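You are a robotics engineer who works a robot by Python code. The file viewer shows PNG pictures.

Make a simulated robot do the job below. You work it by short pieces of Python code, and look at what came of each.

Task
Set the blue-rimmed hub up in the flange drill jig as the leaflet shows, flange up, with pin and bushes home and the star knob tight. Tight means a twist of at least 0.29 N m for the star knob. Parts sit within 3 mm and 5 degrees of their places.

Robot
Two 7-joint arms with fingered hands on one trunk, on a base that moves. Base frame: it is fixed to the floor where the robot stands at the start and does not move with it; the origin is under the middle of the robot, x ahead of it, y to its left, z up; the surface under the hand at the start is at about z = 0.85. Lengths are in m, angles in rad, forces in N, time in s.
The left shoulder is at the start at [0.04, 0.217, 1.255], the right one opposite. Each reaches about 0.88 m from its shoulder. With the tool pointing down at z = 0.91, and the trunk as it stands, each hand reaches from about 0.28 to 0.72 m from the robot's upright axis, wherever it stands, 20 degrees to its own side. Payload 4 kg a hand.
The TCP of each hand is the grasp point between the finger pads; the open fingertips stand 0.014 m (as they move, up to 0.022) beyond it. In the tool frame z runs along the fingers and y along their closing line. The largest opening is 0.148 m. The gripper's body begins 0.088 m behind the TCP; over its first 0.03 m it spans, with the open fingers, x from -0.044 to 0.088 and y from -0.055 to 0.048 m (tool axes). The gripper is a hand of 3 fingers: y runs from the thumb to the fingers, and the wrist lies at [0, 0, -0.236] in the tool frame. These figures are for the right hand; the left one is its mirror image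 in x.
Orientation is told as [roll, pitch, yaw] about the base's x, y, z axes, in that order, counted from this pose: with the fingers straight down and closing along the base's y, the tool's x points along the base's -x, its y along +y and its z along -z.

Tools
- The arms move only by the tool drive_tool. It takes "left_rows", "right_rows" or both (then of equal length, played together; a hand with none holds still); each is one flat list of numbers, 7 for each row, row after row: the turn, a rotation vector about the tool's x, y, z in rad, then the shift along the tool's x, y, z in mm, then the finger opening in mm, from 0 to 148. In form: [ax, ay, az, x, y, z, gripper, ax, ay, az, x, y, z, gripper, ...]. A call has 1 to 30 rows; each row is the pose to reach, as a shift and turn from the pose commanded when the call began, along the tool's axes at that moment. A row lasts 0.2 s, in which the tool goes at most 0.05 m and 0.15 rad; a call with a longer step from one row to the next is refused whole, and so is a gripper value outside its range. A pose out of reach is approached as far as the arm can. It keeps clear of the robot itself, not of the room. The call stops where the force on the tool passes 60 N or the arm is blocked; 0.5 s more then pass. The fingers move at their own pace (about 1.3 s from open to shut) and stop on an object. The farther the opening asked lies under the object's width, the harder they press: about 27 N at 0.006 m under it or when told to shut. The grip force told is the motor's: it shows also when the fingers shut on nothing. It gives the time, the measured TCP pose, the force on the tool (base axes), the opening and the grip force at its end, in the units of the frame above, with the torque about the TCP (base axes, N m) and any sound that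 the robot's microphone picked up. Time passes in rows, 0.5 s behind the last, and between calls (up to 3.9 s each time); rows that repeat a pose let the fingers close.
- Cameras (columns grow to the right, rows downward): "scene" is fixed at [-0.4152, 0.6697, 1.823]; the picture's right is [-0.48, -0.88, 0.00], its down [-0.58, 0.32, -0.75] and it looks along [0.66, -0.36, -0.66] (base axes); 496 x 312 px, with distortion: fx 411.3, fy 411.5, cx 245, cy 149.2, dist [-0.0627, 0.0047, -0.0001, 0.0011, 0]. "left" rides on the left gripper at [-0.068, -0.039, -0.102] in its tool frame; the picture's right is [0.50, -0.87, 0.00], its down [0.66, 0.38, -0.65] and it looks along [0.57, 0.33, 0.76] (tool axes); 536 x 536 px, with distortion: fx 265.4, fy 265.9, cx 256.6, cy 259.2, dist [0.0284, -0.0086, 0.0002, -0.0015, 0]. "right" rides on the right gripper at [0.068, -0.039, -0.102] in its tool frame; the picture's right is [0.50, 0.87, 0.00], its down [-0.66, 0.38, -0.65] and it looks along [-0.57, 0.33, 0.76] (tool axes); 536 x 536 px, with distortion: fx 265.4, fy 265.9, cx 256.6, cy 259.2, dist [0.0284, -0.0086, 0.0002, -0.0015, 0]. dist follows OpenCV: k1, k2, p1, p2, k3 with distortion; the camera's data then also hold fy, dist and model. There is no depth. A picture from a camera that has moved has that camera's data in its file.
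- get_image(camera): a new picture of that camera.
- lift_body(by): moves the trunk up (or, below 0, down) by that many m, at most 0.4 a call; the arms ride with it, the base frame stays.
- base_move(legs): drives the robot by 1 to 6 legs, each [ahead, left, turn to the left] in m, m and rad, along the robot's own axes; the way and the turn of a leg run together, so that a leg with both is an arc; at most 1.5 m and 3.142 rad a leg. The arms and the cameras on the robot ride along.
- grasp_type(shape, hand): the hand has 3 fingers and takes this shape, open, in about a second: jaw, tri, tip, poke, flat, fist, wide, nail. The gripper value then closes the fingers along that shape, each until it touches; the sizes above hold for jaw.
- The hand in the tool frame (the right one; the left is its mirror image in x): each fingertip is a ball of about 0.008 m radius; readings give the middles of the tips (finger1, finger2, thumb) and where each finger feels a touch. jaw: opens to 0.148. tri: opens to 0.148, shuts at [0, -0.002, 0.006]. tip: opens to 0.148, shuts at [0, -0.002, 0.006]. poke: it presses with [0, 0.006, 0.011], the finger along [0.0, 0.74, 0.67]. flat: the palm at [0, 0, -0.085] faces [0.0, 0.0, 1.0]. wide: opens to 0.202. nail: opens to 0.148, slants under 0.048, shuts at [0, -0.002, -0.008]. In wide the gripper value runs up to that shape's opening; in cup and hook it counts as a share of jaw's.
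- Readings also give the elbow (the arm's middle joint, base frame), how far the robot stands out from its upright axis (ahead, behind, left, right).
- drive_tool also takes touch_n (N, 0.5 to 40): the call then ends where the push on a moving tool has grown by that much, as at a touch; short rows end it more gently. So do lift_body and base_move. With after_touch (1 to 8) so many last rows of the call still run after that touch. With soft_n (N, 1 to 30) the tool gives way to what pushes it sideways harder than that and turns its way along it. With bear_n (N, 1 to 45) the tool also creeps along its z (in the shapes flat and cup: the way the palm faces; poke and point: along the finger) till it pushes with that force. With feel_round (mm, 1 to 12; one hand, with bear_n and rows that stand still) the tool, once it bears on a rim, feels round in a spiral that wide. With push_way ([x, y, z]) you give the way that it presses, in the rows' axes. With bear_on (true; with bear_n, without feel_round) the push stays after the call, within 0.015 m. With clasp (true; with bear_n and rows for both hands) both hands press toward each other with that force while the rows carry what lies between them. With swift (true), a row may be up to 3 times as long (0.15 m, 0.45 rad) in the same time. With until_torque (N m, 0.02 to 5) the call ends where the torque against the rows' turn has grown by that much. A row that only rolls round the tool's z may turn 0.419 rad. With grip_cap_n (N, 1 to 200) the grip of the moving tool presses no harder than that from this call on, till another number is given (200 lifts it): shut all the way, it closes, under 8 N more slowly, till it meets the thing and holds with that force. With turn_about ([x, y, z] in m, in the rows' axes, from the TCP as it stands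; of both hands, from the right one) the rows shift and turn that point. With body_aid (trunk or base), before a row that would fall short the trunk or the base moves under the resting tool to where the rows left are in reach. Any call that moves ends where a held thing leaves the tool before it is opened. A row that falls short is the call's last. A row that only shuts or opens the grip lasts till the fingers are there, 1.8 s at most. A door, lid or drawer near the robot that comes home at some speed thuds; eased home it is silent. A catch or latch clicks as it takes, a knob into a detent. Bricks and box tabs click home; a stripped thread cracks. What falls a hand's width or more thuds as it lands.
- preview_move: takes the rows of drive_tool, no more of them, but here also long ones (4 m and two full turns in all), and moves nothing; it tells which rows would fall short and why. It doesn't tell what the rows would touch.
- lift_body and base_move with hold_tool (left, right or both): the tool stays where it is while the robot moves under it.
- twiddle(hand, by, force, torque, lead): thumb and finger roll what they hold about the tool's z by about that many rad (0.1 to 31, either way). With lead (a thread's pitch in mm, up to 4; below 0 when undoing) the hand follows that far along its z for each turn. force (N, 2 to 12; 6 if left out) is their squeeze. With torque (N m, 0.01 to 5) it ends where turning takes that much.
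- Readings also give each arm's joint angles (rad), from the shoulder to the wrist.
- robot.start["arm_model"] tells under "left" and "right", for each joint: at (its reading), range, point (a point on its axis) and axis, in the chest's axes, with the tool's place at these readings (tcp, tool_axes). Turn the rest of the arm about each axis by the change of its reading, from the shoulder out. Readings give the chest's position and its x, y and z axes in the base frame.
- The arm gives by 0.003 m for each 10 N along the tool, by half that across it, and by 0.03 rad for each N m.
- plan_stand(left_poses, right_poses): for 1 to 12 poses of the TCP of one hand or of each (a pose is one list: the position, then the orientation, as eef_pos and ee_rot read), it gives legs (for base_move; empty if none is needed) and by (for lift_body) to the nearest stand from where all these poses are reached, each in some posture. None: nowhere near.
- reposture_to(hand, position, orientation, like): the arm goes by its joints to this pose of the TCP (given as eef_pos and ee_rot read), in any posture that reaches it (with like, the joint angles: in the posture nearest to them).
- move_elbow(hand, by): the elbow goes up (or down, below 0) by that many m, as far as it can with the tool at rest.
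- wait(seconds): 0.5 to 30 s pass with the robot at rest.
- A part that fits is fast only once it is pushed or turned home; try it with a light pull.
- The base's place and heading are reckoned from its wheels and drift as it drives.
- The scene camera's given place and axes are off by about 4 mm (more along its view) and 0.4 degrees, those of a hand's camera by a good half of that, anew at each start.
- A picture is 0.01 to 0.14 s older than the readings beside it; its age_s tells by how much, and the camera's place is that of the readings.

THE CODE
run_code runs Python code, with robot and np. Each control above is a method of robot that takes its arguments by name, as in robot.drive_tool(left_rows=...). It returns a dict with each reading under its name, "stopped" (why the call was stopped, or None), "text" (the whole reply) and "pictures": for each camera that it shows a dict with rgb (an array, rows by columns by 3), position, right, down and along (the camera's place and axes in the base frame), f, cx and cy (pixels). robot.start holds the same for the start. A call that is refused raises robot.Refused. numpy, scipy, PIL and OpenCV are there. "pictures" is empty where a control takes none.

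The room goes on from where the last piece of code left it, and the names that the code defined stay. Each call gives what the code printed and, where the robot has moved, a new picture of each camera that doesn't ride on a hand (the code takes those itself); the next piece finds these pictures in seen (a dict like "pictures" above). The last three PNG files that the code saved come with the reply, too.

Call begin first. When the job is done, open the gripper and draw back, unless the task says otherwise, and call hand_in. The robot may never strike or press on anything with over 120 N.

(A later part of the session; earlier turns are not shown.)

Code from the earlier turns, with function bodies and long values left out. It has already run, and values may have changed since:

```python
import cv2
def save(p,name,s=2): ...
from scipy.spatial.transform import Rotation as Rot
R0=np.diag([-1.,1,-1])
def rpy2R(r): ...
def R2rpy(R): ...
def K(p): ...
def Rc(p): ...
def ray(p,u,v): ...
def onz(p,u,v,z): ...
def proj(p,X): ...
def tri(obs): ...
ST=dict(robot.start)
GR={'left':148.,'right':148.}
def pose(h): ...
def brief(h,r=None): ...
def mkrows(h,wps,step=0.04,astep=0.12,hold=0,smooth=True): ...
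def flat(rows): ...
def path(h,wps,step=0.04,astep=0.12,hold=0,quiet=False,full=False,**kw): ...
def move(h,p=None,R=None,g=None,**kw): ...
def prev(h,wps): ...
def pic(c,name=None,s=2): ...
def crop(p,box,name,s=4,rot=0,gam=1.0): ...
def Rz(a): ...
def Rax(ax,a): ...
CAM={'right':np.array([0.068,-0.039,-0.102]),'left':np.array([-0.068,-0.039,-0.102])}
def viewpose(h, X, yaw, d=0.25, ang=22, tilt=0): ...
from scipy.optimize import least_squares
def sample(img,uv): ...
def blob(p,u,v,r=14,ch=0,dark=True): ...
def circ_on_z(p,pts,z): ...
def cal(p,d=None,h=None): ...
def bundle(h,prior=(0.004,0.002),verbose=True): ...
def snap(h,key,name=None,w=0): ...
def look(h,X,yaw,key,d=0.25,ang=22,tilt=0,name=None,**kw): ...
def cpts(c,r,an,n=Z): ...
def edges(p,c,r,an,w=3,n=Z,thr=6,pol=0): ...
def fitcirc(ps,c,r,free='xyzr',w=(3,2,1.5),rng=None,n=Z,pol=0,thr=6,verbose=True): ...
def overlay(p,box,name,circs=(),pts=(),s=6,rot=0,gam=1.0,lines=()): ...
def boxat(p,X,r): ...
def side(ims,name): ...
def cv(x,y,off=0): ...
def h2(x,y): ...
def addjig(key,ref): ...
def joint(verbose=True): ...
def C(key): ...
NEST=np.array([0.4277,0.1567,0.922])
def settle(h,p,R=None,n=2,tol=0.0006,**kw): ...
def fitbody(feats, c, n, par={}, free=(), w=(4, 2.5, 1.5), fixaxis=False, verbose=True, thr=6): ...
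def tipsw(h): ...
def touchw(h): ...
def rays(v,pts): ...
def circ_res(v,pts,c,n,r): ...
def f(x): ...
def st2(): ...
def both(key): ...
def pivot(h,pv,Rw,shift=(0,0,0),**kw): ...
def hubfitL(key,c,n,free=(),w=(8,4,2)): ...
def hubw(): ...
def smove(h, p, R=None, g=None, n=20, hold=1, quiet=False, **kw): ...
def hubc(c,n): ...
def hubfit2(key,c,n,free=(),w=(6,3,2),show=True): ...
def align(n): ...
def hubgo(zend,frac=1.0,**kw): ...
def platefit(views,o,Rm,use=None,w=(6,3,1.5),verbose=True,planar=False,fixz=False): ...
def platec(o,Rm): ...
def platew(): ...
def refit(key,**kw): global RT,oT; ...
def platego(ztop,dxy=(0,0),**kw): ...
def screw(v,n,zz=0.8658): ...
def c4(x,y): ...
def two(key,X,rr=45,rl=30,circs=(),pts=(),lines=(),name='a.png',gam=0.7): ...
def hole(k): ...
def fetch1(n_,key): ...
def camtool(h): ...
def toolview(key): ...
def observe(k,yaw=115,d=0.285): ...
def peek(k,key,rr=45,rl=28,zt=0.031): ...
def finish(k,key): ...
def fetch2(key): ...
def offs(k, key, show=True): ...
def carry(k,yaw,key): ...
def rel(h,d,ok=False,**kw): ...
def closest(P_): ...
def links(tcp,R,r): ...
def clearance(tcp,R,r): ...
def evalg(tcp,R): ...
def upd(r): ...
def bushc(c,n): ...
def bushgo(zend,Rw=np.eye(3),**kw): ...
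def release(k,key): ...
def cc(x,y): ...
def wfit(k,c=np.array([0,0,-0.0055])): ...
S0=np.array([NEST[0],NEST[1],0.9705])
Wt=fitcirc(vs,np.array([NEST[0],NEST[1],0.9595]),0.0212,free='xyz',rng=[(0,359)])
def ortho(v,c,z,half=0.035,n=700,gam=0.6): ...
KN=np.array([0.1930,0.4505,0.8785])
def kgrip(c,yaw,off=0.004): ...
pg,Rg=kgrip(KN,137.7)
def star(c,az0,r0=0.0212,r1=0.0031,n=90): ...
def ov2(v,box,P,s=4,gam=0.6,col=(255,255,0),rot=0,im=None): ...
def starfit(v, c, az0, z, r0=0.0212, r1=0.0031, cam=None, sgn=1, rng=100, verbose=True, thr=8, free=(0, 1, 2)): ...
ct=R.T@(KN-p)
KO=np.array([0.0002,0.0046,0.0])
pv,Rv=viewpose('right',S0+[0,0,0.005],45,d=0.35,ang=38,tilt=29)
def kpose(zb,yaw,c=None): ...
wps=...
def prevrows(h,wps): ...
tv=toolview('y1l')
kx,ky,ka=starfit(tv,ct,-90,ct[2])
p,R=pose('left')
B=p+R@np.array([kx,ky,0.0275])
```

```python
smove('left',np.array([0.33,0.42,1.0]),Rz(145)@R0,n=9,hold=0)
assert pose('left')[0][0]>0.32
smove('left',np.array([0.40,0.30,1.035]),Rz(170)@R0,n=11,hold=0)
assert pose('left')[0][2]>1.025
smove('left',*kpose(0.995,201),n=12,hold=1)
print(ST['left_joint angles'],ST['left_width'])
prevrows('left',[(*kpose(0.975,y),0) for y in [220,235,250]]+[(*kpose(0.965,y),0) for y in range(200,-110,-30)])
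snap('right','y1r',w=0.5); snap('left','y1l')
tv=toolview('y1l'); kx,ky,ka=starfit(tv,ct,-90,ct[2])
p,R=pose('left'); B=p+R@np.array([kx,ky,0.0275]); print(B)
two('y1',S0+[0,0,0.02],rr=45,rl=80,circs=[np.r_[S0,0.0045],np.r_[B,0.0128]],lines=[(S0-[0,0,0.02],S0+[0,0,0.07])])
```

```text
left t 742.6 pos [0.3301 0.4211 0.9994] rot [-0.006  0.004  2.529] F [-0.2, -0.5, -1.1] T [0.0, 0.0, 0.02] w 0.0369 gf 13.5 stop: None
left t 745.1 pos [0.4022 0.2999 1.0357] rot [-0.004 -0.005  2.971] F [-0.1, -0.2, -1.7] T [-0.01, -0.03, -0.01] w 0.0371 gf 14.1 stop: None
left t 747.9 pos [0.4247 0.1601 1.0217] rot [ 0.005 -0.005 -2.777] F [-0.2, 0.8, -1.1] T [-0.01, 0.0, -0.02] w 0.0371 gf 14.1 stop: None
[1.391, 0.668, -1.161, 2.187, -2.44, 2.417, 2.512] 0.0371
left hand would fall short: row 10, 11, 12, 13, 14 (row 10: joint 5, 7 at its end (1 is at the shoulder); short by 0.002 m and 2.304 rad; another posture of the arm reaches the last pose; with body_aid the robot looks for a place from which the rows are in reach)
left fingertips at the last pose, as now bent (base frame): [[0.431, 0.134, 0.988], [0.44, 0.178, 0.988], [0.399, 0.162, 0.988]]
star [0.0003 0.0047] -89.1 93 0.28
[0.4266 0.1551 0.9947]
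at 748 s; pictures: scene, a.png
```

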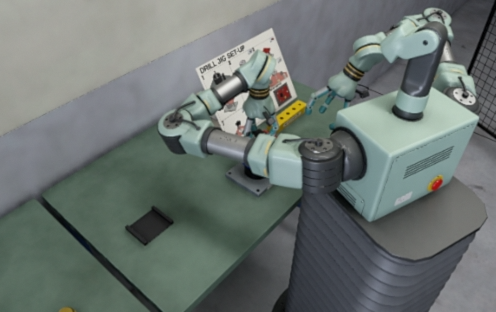

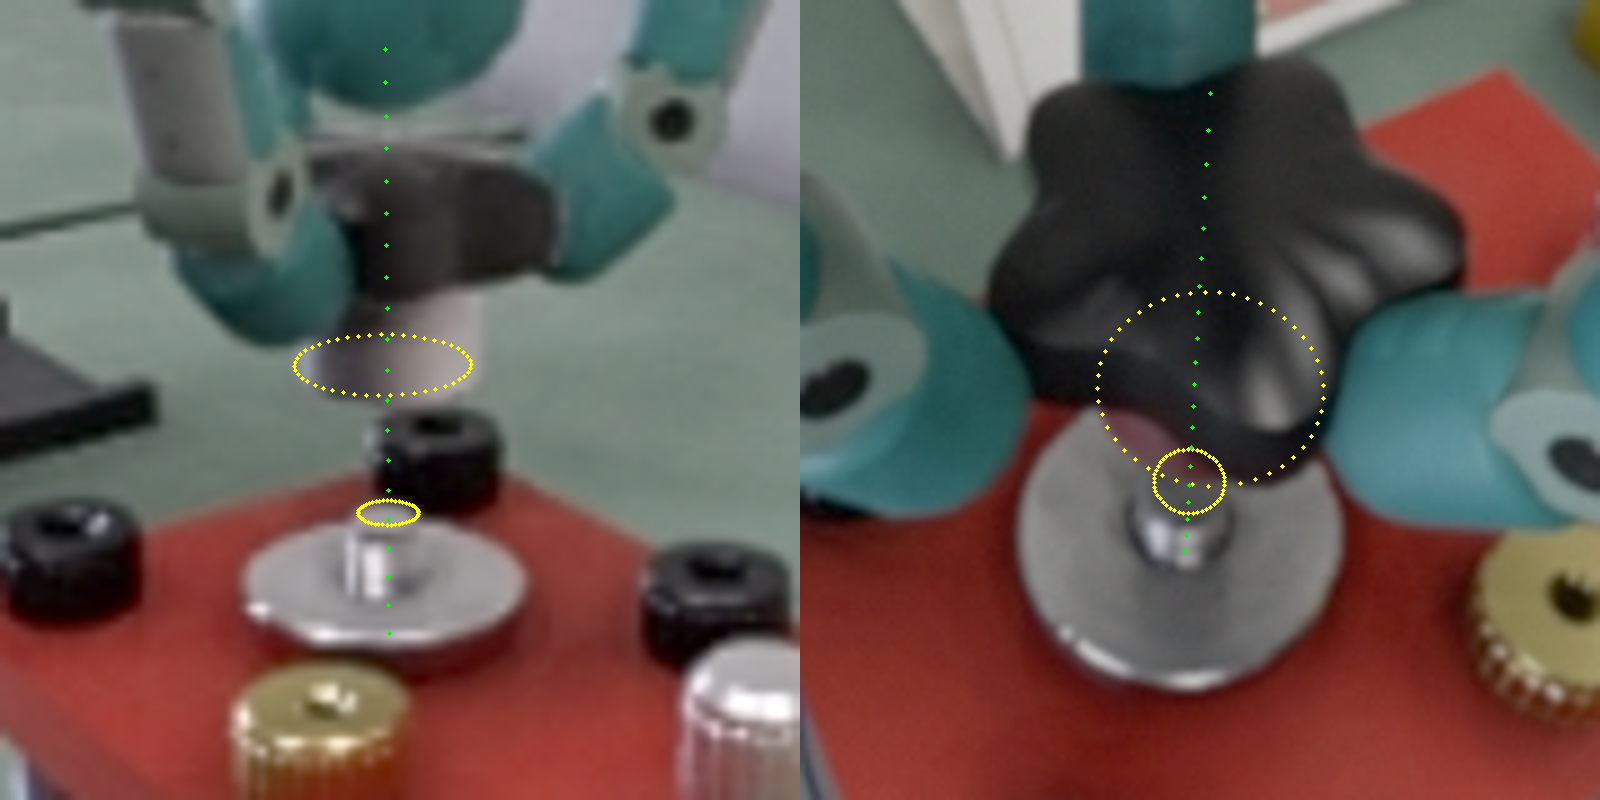

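```python
rel('left',[-0.0007,0.0027,-0.019],n=8,hold=2)
snap('right','y2r',w=1.5); snap('left','y2l')
tv=toolview('y2l'); kx,ky,ka=starfit(tv,ct,-90,ct[2])
p,R=pose('left'); B=p+R@np.array([kx,ky,0.0275]); print(B)
Wl=fitcirc([C('y2l')],Wt[:3],0.0212,free='xy',rng=[(-80,80)]); Wr=fitcirc([C('y2r')],Wt[:3],0.0212,free='xy',rng=[(-110,-50),(50,110)])
two('y2',S0+[0,0,0.005],rr=32,rl=70,circs=[np.r_[B,0.0128],Wt],lines=[(S0-[0,0,0.02],S0+[0,0,0.05])])
```

```text
left t 751.0 pos [0.4236 0.162  1.0037] rot [ 0.005 -0.005 -2.777] F [-0.3, -0.1, -0.9] T [0.01, 0.01, 0.01] w 0.0371 gf 13.9 stop: None
   meanF [0.17, -0.23, -0.52]
star [0.0003 0.0048] -89.1 83 0.27
[0.4263 0.1585 0.9762]
circle [0.4272 0.1587 0.9606 0.0212] n [38] med res 0.12
circle [0.4261 0.1544 0.9606 0.0212] n [32] med res 0.17
at 753 s; pictures: scene, a.png
```

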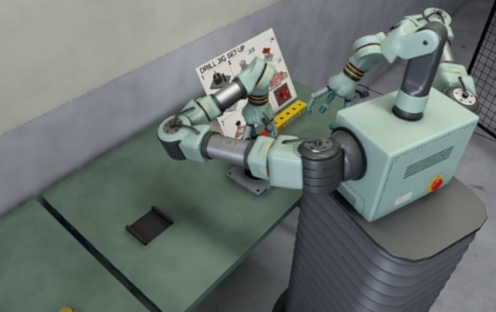

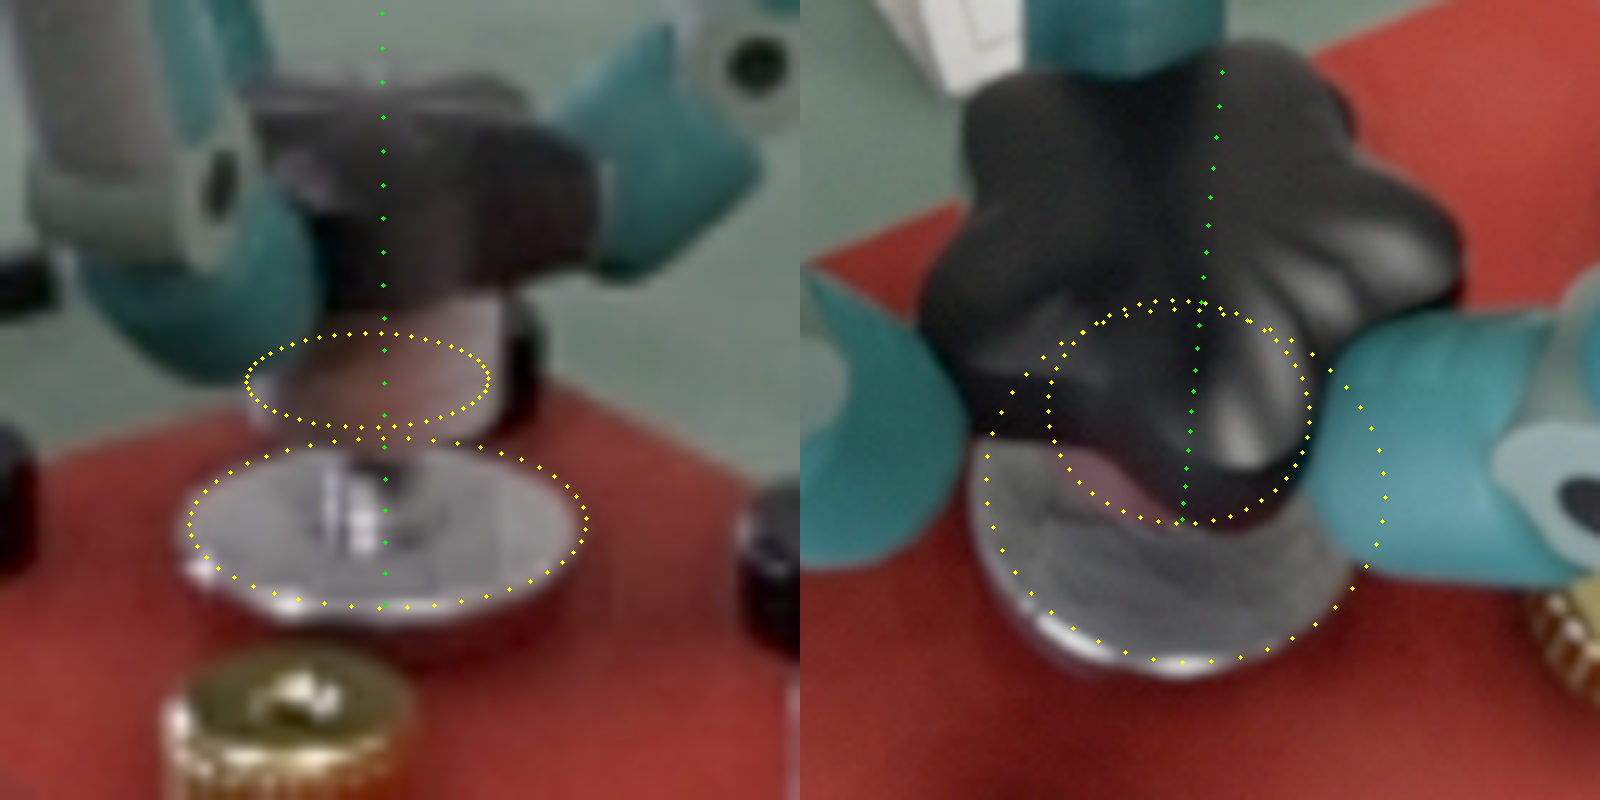

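```python
r=rel('left',[0.0002,0,-0.012],n=16,hold=1,touch_n=3)
snap('right','y3r',w=1.0); snap('left','y3l'); brief('left'); print(ST.get('left_mean force'),ST['left_fingertips'],ST.get('left_touch'))
tv=toolview('y3l'); kx,ky,ka=starfit(tv,ct,-90,ct[2])
p,R=pose('left'); B=p+R@np.array([kx,ky,0.0275]); print(B)
two('y3',S0+[0,0,0.005],rr=32,rl=70,circs=[],lines=[])
```

```text
!! stop: stopped in row 10 (left hand): the force on the tool changed by as much as was asked; the commanded pose now lies on the row's line, as far along as the tool got
left t 755.0 pos [0.4248 0.1627 0.9976] rot [ 0.005 -0.005 -2.777] F [-0.6, -1.3, 0.2] T [0.02, 0.02, 0.02] w 0.0367 gf 14.3 stop: stopped in row 10 (left hand): the force on the tool changed by as much as was asked; the commanded pose now lies on the row's line, as far along as the tool got
   meanF None
left t 756.0 pos [0.4247 0.1627 0.9977] rot [ 0.005 -0.005 -2.777] F [0.7, -3.4, -2.7] T [0.0, 0.04, 0.01] w 0.0367 gf 14.4 stop: None
[0.4, -2.9, -1.46] [[-0.0217, 0.0128, 0.0045], [0.0227, 0.0128, 0.005], [0.0004, -0.0234, 0.0045]] [[-0.0174, 0.0127, 0.0047], [0.0177, 0.0114, 0.0048], [-0.0002, -0.0183, 0.0043]]
star [-0.0001  0.0054] -88.5 60 0.36
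[0.4265 0.1574 0.9702]
at 756 s; pictures: scene, a.png
```

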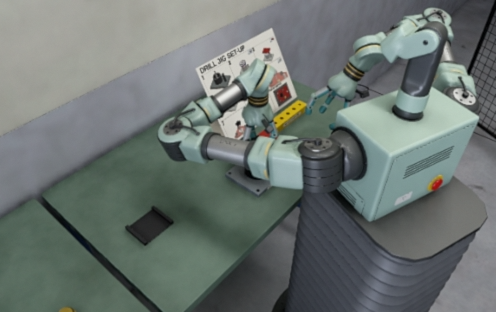

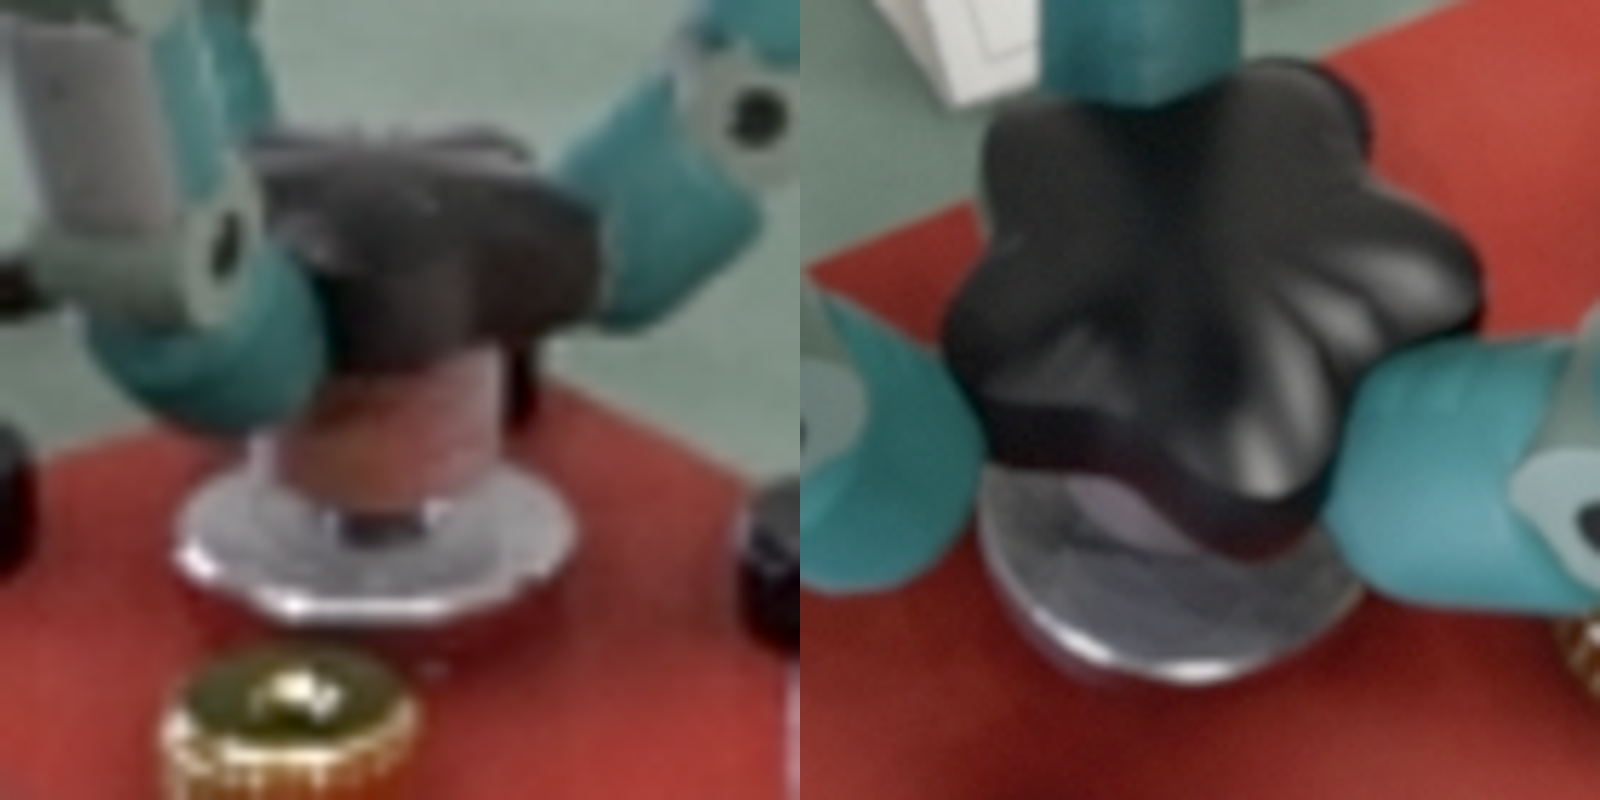

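```python
rel('left',[0.0001,-0.001,0],n=2,hold=2)
def turn(deg,n=None,g=None,about=None,hold=1,dz=0.0,quiet=False,**kw):
    # deg>0: clockwise seen from above (about tool +z)
    about=KO if about is None else about
    g=GR['left'] if g is None else g
    n=n or max(1,int(np.ceil(abs(np.radians(deg))/0.14)))
    rows=[[0,0,np.radians(deg)*i/n,0,0,dz*1000*i/n,g] for i in range(1,n+1)]; rows+=[rows[-1]]*hold
    r=upd(robot.drive_tool(left_rows=flat(rows),turn_about=[float(a) for a in about],**kw)); GR['left']=g
    p,R=pose('left')
    if not quiet:
        brief('left'); print('   yaw',round(np.degrees(ST['left_ee_rot'][2])%360,1),'axis',(p+R@about).round(4),'j7',ST['left_joint angles'][6])
    return r
r=turn(72,bear_n=3,until_torque=0.25); print(r['text'])
snap('right','y4r',w=1.0); snap('left','y4l'); brief('left'); print(ST.get('left_mean force'))
tv=toolview('y4l'); kx,ky,ka=starfit(tv,ct,-90,ct[2])
two('y4',S0+[0,0,0.005],rr=32,rl=70,circs=[],lines=[])
```

```text
left t 756.9 pos [0.4248 0.1624 0.9977] rot [ 0.005 -0.005 -2.777] F [0.7, -1.5, -1.8] T [0.01, -0.01, 0.01] w 0.0367 gf 14.1 stop: None
   meanF [0.72, -0.81, -1.69]
left t 759.2 pos [0.4305 0.1619 0.9966] rot [-0.003  0.006  2.253] F [4.2, 0.7, 2.7] T [-0.01, -0.05, 0.05] w 0.036 gf 13.9 stop: None
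   yaw 129.1 axis [0.4271 0.1588 0.9966] j7 1.433
time_s: 759.2
left_eef_pos: [0.4305, 0.1619, 0.9966]
left_ee_rot: [-0.003, 0.006, 2.253]
left_ft_force: [4.2, 0.7, 2.7]
left_torque: [-0.01, -0.05, 0.05]
left_width: 0.036
left_gripper_force: 13.9
left_shape: jaw
left_fingertips: [[-0.0206, 0.0126, 0.0045], [0.0226, 0.0125, 0.0052], [0.0006, -0.024, 0.0069]]
left_touch: [[-0.016, 0.0107, 0.0053], [0.0188, 0.0107, 0.0052], [-0.0002, -0.0188, 0.0059]]
left_joint angles: [1.499, 0.712, -1.398, 2.185, -2.272, 2.1, 1.433]
left_elbow: [0.3669, 0.4331, 1.1983]
right_eef_pos: [0.3766, -0.0407, 1.0618]
right_ee_rot: [0.272, -0.435, 0.722]
right_ft_force: [-0.3, 0.4, -0.5]
right_torque: [0.0, -0.01, 0.04]
right_width: 0.0791
right_gripper_force: 0.0
right_shape: jaw
right_fingertips: [[0.0407, 0.0242, 0.0061], [-0.0403, 0.0243, 0.0065], [0.0003, -0.0477, 0.0061]]
right_joint angles: [1.806, 0.705, -1.604, 2.461, -1.953, 1.237, 2.265]
right_elbow: [0.3588, -0.4286, 1.2822]
left joints allow a turn about the tool's z of: [4.712, -2.094]
trunk travel left (down, up): [-0.384, 0.122]
robot x, y, heading: [0.0299, 0.0012, 0.001]
stands out: [0.459, 0.276, 0.501, 0.494]
chest position: [0.0359, -0.0006, 1.2128]
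chest axes: [[1.0, 0.0001, -0.0045], [-0.0001, 1.0, 0.0], [0.0045, 0.0, 1.0]]
left t 760.2 pos [0.4307 0.1618 0.9966] rot [-0.003  0.006  2.251] F [3.5, -0.6, 3.1] T [0.05, -0.06, 0.07] w 0.036 gf 14.1 stop: None
[2.87, -0.44, 2.63]
star [0.0005 0.0047] -91.1 88 0.23
at 760 s; pictures: scene, a.png
```

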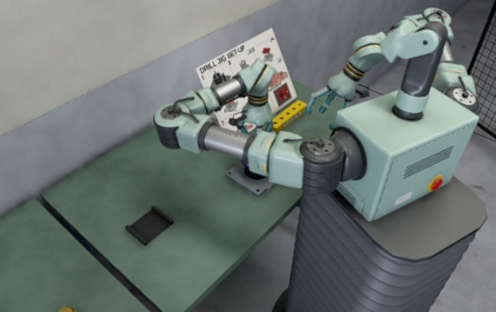

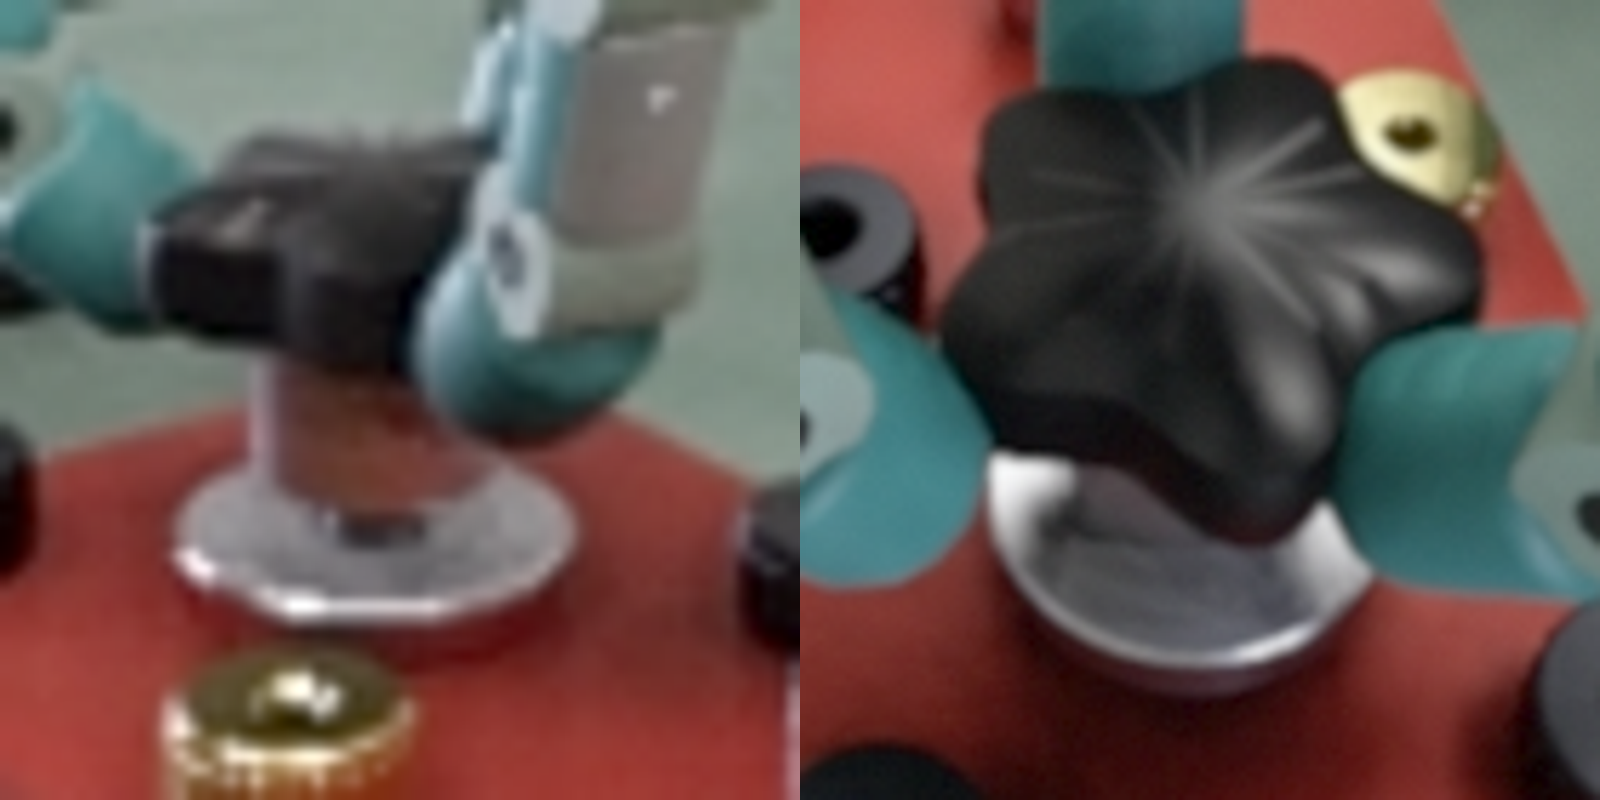

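```python
rel('left',[0.001,-0.0001,0],n=1,hold=1,quiet=True)
r=turn(72,bear_n=3,until_torque=0.25,hold=3); print(ST.get('left_mean force'))
assert not r['stopped']
r=turn(72,bear_n=3,until_torque=0.25,hold=3); print(ST.get('left_mean force'))
snap('right','y5r',w=1.0); snap('left','y5l'); brief('left'); print(ST.get('left_mean force'))
r=rel('left',[0,0,0.003],n=3,hold=3,ok=True); print(ST['left_fingertips'])
snap('right','y6r')
r=rel('left',[0,0,-0.002],n=2,hold=3,ok=True)
vs=[C(k) for k in ['y3r','y4r','y5r','y6r']]
bx=boxat(vs[0],S0+[0,0,0.005],25)
side([overlay(v,bx,None,s=8,gam=0.7,rot=180) for v in vs],'a.png')
```

```text
left t 764.1 pos [0.4314 0.1545 0.9957] rot [-0.005  0.003  0.992] F [1.8, -2.5, 2.3] T [-0.01, -0.03, 0.05] w 0.0372 gf 13.6 stop: None
   yaw 56.8 axis [0.4274 0.1568 0.9957] j7 0.286
[2.44, -2.98, 1.76]
left t 766.9 pos [0.4261 0.152  0.9967] rot [-0.007 -0.003 -0.267] F [0.5, -4.8, 2.6] T [-0.05, 0.0, 0.02] w 0.0371 gf 13.8 stop: None
   yaw 344.7 axis [0.4271 0.1565 0.9967] j7 -0.888
[0.69, -3.67, 2.46]
left t 767.9 pos [0.4261 0.1519 0.9967] rot [-0.009 -0.003 -0.265] F [0.0, -4.2, 2.6] T [-0.09, -0.06, 0.02] w 0.0369 gf 14.2 stop: None
[0.51, -4.32, 2.1]
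left t 769.2 pos [0.4261 0.152  0.9972] rot [-0.01   0.    -0.268] F [1.4, -4.8, -3.7] T [-0.05, -0.01, 0.04] w 0.0366 gf 14.1 stop: None
   meanF [0.7, -5.0, -3.89]
[[-0.0219, 0.0118, 0.0053], [0.0219, 0.0115, 0.0053], [-0.0005, -0.0249, 0.0054]]
left t 770.3 pos [0.426  0.1518 0.9969] rot [-0.01   0.    -0.268] F [1.5, -3.3, -0.5] T [-0.06, -0.04, -0.02] w 0.0369 gf 14.2 stop: None
   meanF [1.54, -3.19, -0.26]
at 770 s; pictures: scene, a.png
```

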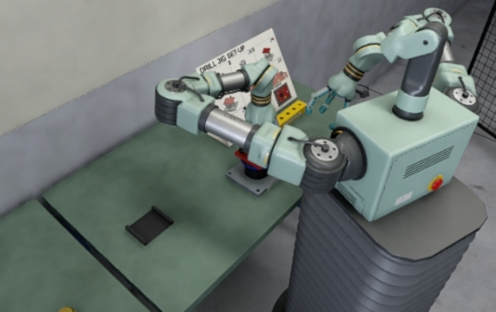

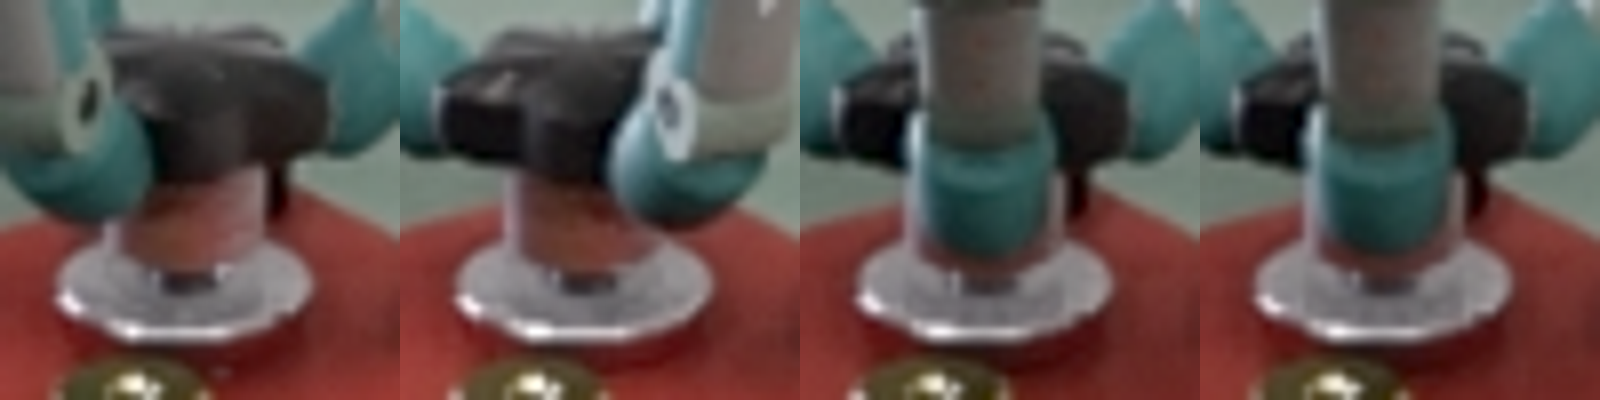

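```python
def nullf(k=2.8):
    f=np.array(ST.get('left_mean force') or ST['left_ft_force'])
    d=np.clip(f[:2]/k*0.001,-0.0015,0.0015)
    if np.linalg.norm(d)>0.0005: rel('left',[d[0],d[1],0],n=1,hold=2,quiet=True)
nullf()
r=turn(72,bear_n=3,until_torque=0.25,hold=3); print(ST.get('left_mean force'))
TOT=288
def release(g=70):
    for i in range(3):
        r=rel('left',[0,0,0],n=1,hold=1,g=g,ok=True,quiet=True)
        if ST['left_width']>g/1000-0.004: break
    assert ST['left_width']>g/1000-0.004
    print('open',ST['left_width'],ST.get('left_touch'))
release()
r=turn(-288,n=18); assert not r['stopped']
snap('right','y7r',w=0.5); snap('left','y7l'); brief('left')
tv=toolview('y7l'); kx,ky,ka=starfit(tv,ct,-90,ct[2])
two('y7',S0+[0,0,0.005],rr=40,rl=100,circs=[],lines=[])
```

```text
left t 773.6 pos [0.4216 0.1562 0.995 ] rot [ 0.003 -0.006 -1.516] F [-2.7, -1.5, 2.8] T [-0.01, 0.01, 0.04] w 0.0378 gf 14.0 stop: None
   yaw 273.1 axis [0.4262 0.1567 0.995 ] j7 -2.086
[-2.58, -1.38, 2.38]
open 0.0709 None
left t 779.7 pos [0.4255 0.1611 0.9951] rot [ 0.004  0.004 -2.774] F [1.7, -0.4, 0.4] T [0.01, -0.02, 0.0] w 0.0709 gf 0.0 stop: None
   yaw 201.1 axis [0.4273 0.1569 0.9951] j7 2.545
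left t 780.2 pos [0.4253 0.1611 0.995 ] rot [ 0.003  0.005 -2.775] F [-0.1, 0.0, -0.4] T [-0.01, 0.01, -0.02] w 0.0709 gf 0.0 stop: None
star [0.0008 0.005 ] -91.1 56 0.33
at 780 s; pictures: scene, a.png
```

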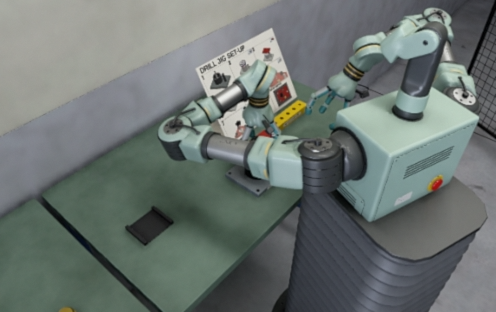

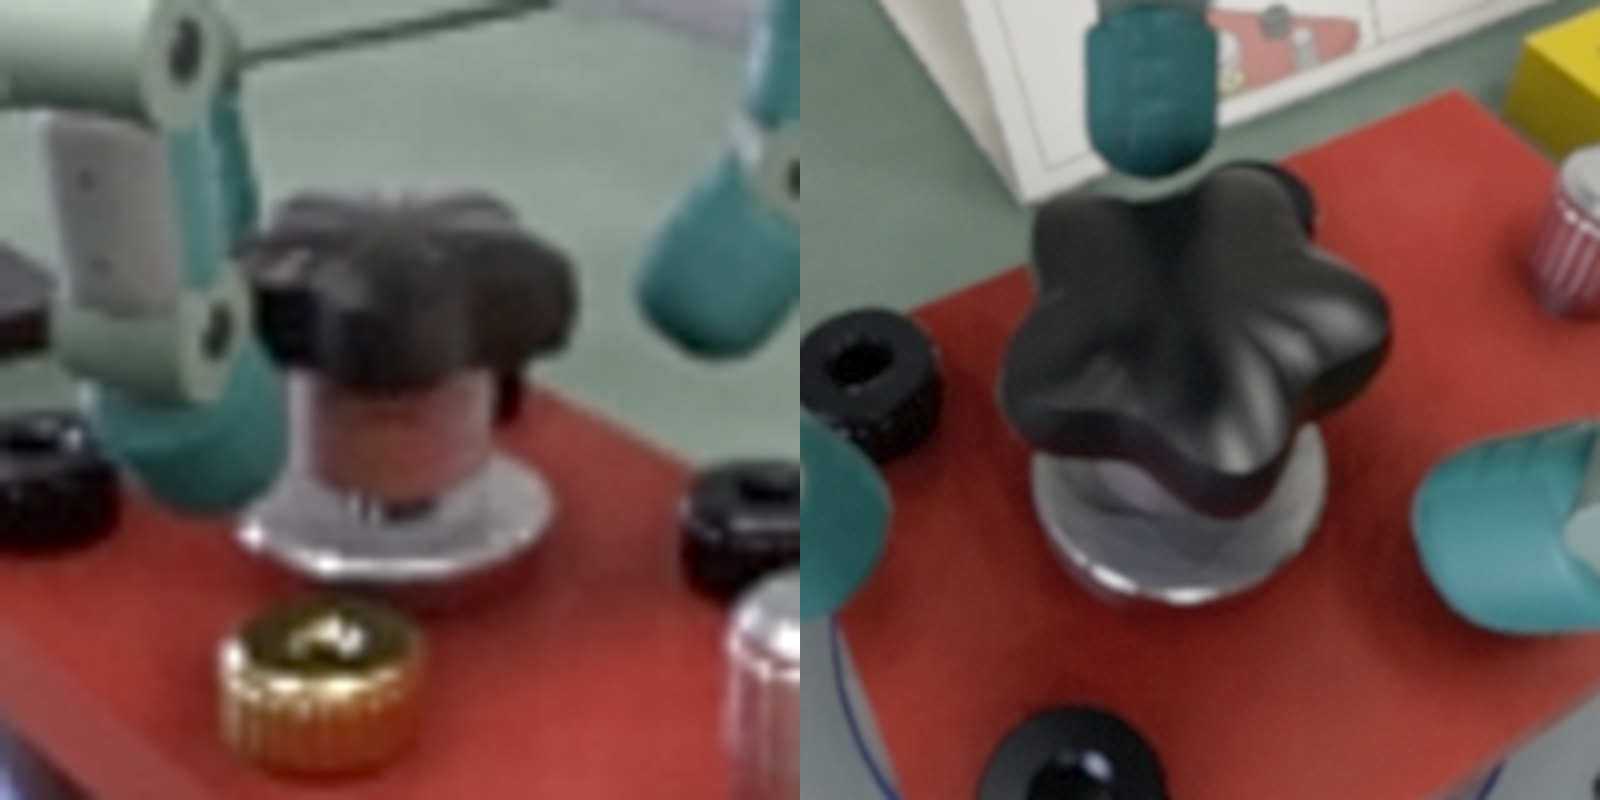

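```python
def grip(cap=14):
    rel('left',[0,0,0],n=1,hold=0,g=48,quiet=True,ok=True)
    rel('left',[0,0,0],n=1,hold=4,g=0,grip_cap_n=cap,quiet=True,ok=True)
    print('grip',ST['left_width'],ST['left_gripper_force'],ST.get('left_mean force'),ST.get('left_touch'))
    assert 0.033<ST['left_width']<0.043
def stroke():
    global TOT
    grip(); nullf()
    for i in range(2):
        y0=ST['left_ee_rot'][2]
        r=turn(144,n=20,bear_n=2.5,until_torque=0.2,hold=3); print('   ',ST.get('left_mean force'))
        TOT+=np.degrees((y0-ST['left_ee_rot'][2])%(2*np.pi))
        if r['stopped']: return False
        nullf()
    release()
    r=turn(-288,n=18); assert not r['stopped']
    return True
ks=[]
for j in range(2):
    ok=stroke(); k='z%d'%int(TOT); ks.append(k)
    snap('right',k+'r',w=0.5); snap('left',k+'l'); print('TOT',TOT)
    if not ok: break
    starfit(toolview(k+'l'),ct,-90,ct[2])
vs=[C(k+'r') for k in ['y7']+ks]
bx=boxat(vs[0],S0+[0,0,0.005],30)
side([overlay(v,bx,None,s=8,gam=0.7,rot=180) for v in vs],'a.png')
```

```text
grip 0.0366 9.9 [-0.59, -0.02, 0.15] [[-0.0172, 0.011, 0.006], [0.0181, 0.0122, 0.0054], [-0.0002, -0.0198, 0.0045]]
left t 788.5 pos [0.4312 0.1548 0.9923] rot [-0.005  0.004  0.997] F [3.3, -0.4, 1.8] T [0.05, -0.03, 0.05] w 0.0372 gf 13.4 stop: None
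   yaw 57.1 axis [0.4272 0.1571 0.9923] j7 0.297
    [2.46, -0.79, 1.93]
left t 794.1 pos [0.4232 0.1564 0.9919] rot [-0.002 -0.004 -1.519] F [-2.9, -0.1, 4.2] T [0.01, -0.01, 0.04] w 0.0371 gf 14.1 stop: None
   yaw 273.0 axis [0.4278 0.1568 0.9919] j7 -2.086
    [-3.17, -0.27, 2.73]
open 0.0691 None
left t 800.9 pos [0.4242 0.1609 0.9894] rot [ 0.006  0.002 -2.774] F [-0.9, -0.5, 0.0] T [-0.01, 0.0, -0.04] w 0.0691 gf 0.1 stop: None
   yaw 201.1 axis [0.426  0.1567 0.9894] j7 2.552
TOT 575.8646135930294
star [0.0039 0.0048] -89.6 41 0.41
grip 0.0373 13.1 [-0.51, 0.18, 0.08] [[-0.0172, 0.0112, 0.005], [0.0172, 0.0114, 0.0046], [-0.0004, -0.0197, 0.0053]]
left t 809.6 pos [0.4318 0.154  0.9879] rot [0.001 0.001 1.   ] F [0.3, 0.5, 2.5] T [0.04, 0.02, 0.03] w 0.0382 gf 13.8 stop: None
   yaw 57.3 axis [0.4278 0.1563 0.9879] j7 0.305
    [1.05, 0.41, 2.42]
left t 814.5 pos [0.4206 0.157  0.9883] rot [ 0.005 -0.002 -1.517] F [-2.0, 0.3, 1.5] T [0.03, 0.03, 0.04] w 0.0383 gf 13.8 stop: None
   yaw 273.1 axis [0.4252 0.1574 0.9883] j7 -2.065
    [-1.6, 0.68, 2.82]
open 0.0697 None
left t 820.9 pos [0.4249 0.1611 0.988 ] rot [ 0.003  0.001 -2.774] F [0.6, -0.8, 0.2] T [0.0, -0.01, 0.0] w 0.0697 gf 0.0 stop: None
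   yaw 201.1 axis [0.4267 0.1569 0.988 ] j7 2.555
TOT 863.843818745085
star [0.0061 0.0058] -89.7 38 0.36
at 821 s; pictures: scene, a.png
```

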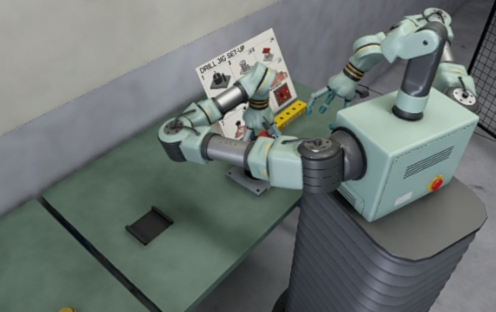

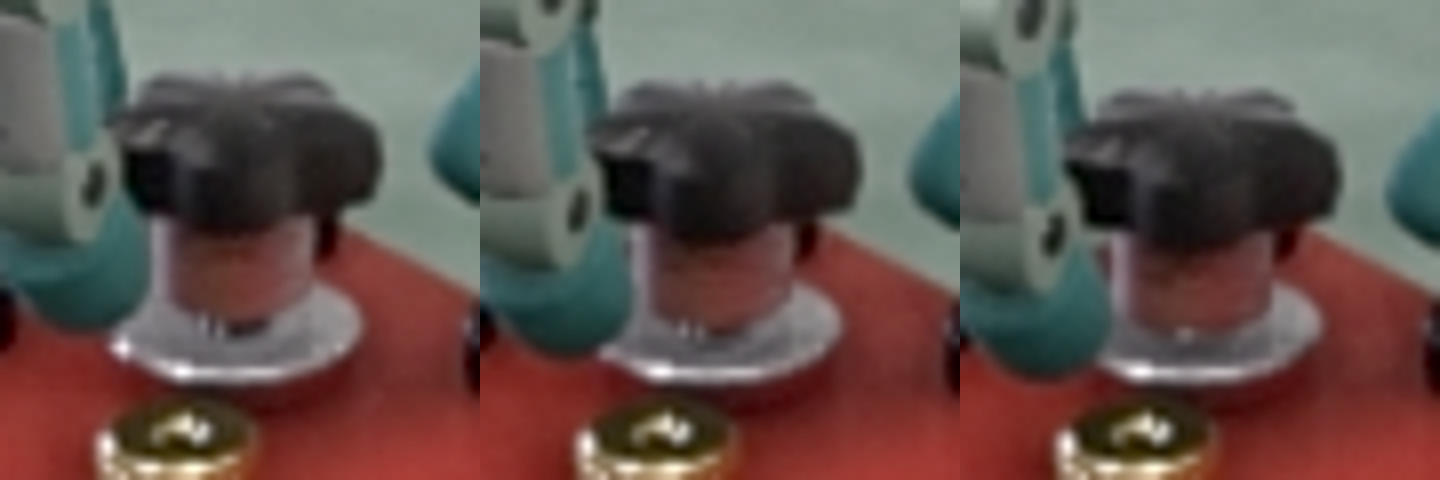

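```python
def regrip_pose():
    zb=0.9702-TOT/360*0.00175
    p,R=pose('left'); a=p+R@KO
    d=np.array([0.4272,0.1568,zb+0.0283])-a
    rel('left',d,n=2,hold=1,quiet=True)
ks=[]
for j in range(3):
    regrip_pose()
    ok=stroke(); k='z%d'%int(TOT); ks.append(k)
    snap('right',k+'r',w=0.5); snap('left',k+'l'); print('TOT',TOT)
    if not ok: break
vs=[C(k+'r') for k in ks]
bx=boxat(vs[0],S0+[0,0,0.005],30)
side([overlay(v,bx,None,s=8,gam=0.7,rot=180) for v in vs],'a.png')
```

```text
grip 0.0364 13.8 [0.09, 0.44, 0.18] [[-0.0171, 0.0116, 0.0044], [0.0172, 0.0107, 0.0052], [-0.0004, -0.0192, 0.0045]]
left t 830.1 pos [0.4316 0.1533 0.9923] rot [-0.006  0.005  0.991] F [2.4, -1.6, 2.6] T [0.02, -0.03, 0.05] w 0.0366 gf 13.7 stop: None
   yaw 56.8 axis [0.4276 0.1557 0.9923] j7 0.295
    [2.5, -1.31, 2.26]
left t 835.6 pos [0.4221 0.1554 0.9912] rot [-0.003 -0.005 -1.518] F [-3.0, 0.9, 2.5] T [-0.01, -0.03, 0.08] w 0.0361 gf 13.9 stop: None
   yaw 273.0 axis [0.4267 0.1558 0.9912] j7 -2.08
    [-3.0, 0.37, 2.56]
open 0.0704 None
left t 841.9 pos [0.4244 0.1608 0.9905] rot [ 0.004  0.006 -2.772] F [0.0, 0.3, -1.2] T [0.02, 0.0, 0.02] w 0.0704 gf 0.1 stop: None
   yaw 201.2 axis [0.4262 0.1566 0.9905] j7 2.557
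TOT 1151.8803196766535
grip 0.0354 9.5 [0.1, 0.51, 0.17] [[-0.017, 0.0118, 0.006], [0.0162, 0.0113, 0.0067], [0.0007, -0.02, 0.0053]]
left t 851.4 pos [0.4323 0.1534 0.9917] rot [0.    0.007 0.996] F [-0.5, 0.1, 2.8] T [0.01, 0.0, 0.03] w 0.0361 gf 14.2 stop: None
   yaw 57.1 axis [0.4283 0.1557 0.9917] j7 0.298
    [-0.09, -1.37, 2.23]
left t 856.2 pos [0.4219 0.1574 0.9901] rot [-0.001 -0.006 -1.517] F [-3.0, 2.5, 2.8] T [0.04, -0.04, 0.07] w 0.036 gf 13.8 stop: None
   yaw 273.1 axis [0.4265 0.1578 0.9901] j7 -2.077
    [-2.91, 1.86, 2.56]
open 0.0696 None
left t 863.0 pos [0.4243 0.1614 0.9886] rot [ 0.003  0.    -2.769] F [-0.6, -0.1, 1.1] T [0.0, 0.03, -0.02] w 0.0696 gf 0.0 stop: None
   yaw 201.3 axis [0.4262 0.1572 0.9886] j7 2.559
TOT 1439.68763749017
grip 0.0358 14.3 [-0.05, 0.39, 0.11] [[-0.0168, 0.0119, 0.006], [0.017, 0.0108, 0.0054], [-0.0007, -0.0197, 0.0062]]
!! stop: stopped in row 9 (left hand): the torque grew by the amount asked; the commanded pose is now the measured one
left t 870.6 pos [0.4294 0.1608 0.9914] rot [0.004 0.004 2.475] F [-0.1, 0.5, 0.9] T [-0.04, 0.0, 0.12] w 0.0352 gf 14.2 stop: stopped in row 9 (left hand): the torque grew by the amount asked; the commanded pose is now the measured one
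   yaw 141.8 axis [0.4267 0.1571 0.9914] j7 1.644
    None
TOT 1498.9420908260008
at 871 s; pictures: scene, a.png
```

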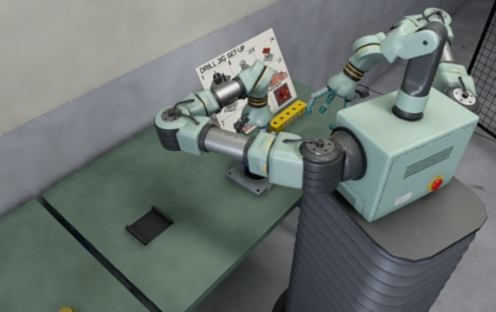

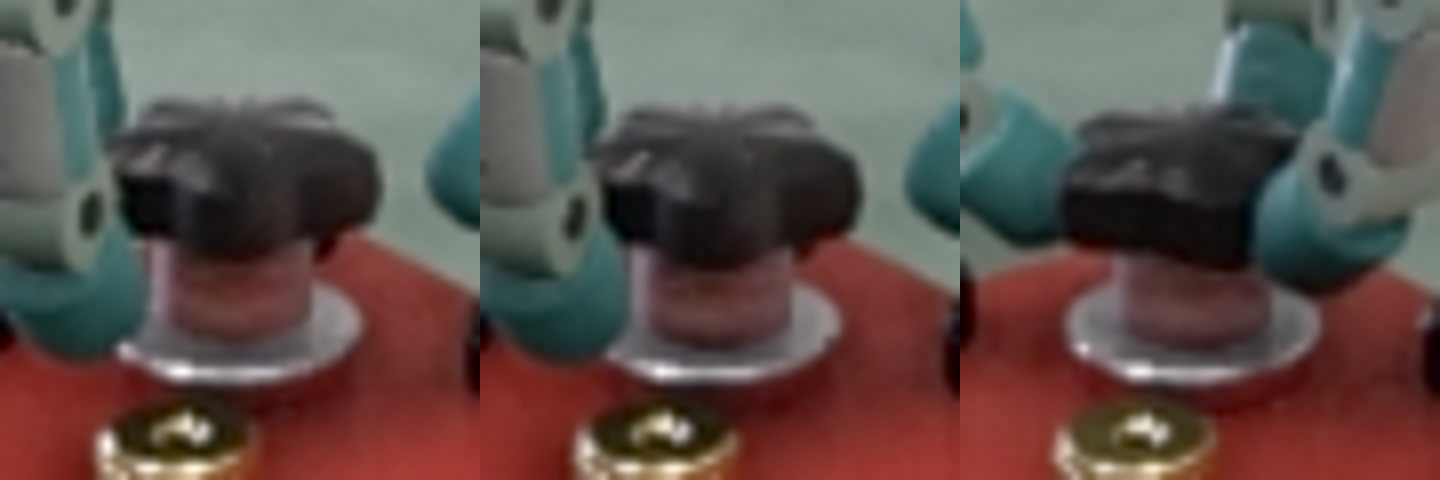

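```python
rel('left',[0,0,0],n=1,hold=4,g=0,grip_cap_n=25,ok=True)
print(ST['left_fingertips'],ST.get('left_touch'))
def tq(n=3):
    a=[]
    for i in range(n):
        upd(robot.wait(seconds=0.5)); a.append(ST['left_torque'][2])
    return np.mean(a),a
snap('right','t0r'); snap('left','t0l')
for i in range(12):
    r=turn(3,n=2,hold=1,quiet=True,until_torque=0.35)
    m,a=tq()
    print(i,'yaw',round(np.degrees(ST['left_ee_rot'][2])%360,1),'Tz',round(m,3),a,ST.get('left_mean force'),ST['left_width'],ST['left_gripper_force'])
    if m>0.47 or r['stopped']: break
snap('right','t1r'); snap('left','t1l')
print(ST['left_fingertips'],ST.get('left_touch'))
two('t1',S0+[0,0,0.005],rr=40,rl=100,circs=[],lines=[])
```

```text
left t 872.2 pos [0.4296 0.1612 0.991 ] rot [0.007 0.004 2.475] F [2.2, 0.7, -0.5] T [-0.07, 0.04, 0.07] w 0.0363 gf 25.4 stop: None
   meanF [0.99, 0.54, 0.27]
[[-0.0224, 0.0123, 0.0047], [0.0216, 0.0123, 0.0048], [-0.0005, -0.0249, 0.0039]] [[-0.0175, 0.0093, 0.0046], [0.0167, 0.0124, 0.0049], [0.0003, -0.0185, 0.0053]]
0 yaw 138.9 Tz 0.28 [0.33, 0.26, 0.25] [0.71, 0.75, 0.56] 0.036 25.5
1 yaw 136.0 Tz 0.293 [0.3, 0.28, 0.3] [1.57, 0.59, 0.69] 0.036 25.3
2 yaw 133.2 Tz 0.307 [0.3, 0.32, 0.3] [1.27, 0.07, 0.74] 0.0363 25.2
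3 yaw 130.1 Tz 0.337 [0.3, 0.35, 0.36] [1.16, 0.59, 0.79] 0.0363 25.2
4 yaw 127.3 Tz 0.313 [0.31, 0.3, 0.33] [0.89, -0.4, -0.25] 0.0362 25.2
5 yaw 124.0 Tz 0.39 [0.39, 0.4, 0.38] [0.77, 0.01, -0.21] 0.0362 24.7
6 yaw 121.1 Tz 0.39 [0.4, 0.38, 0.39] [1.06, 0.51, 0.22] 0.036 25.3
7 yaw 117.9 Tz 0.3 [0.35, 0.29, 0.26] [0.93, -0.78, 0.2] 0.036 25.1
8 yaw 114.6 Tz 0.247 [0.29, 0.24, 0.21] [2.7, -0.96, -0.02] 0.0364 24.8
9 yaw 111.8 Tz 0.2 [0.2, 0.22, 0.18] [2.43, -0.25, 0.01] 0.0357 25.2
10 yaw 108.9 Tz 0.213 [0.25, 0.16, 0.23] [1.31, -0.27, 0.9] 0.0356 24.5
11 yaw 106.1 Tz 0.233 [0.27, 0.23, 0.2] [1.96, -0.02, 0.3] 0.0354 24.5
[[-0.0219, 0.0126, 0.0047], [0.0224, 0.013, 0.0048], [-0.0005, -0.0249, 0.0039]] [[-0.0183, 0.011, 0.0049], [0.0172, 0.0115, 0.0051], [0.0008, -0.0186, 0.0045]]
at 900 s; pictures: scene, a.png
```

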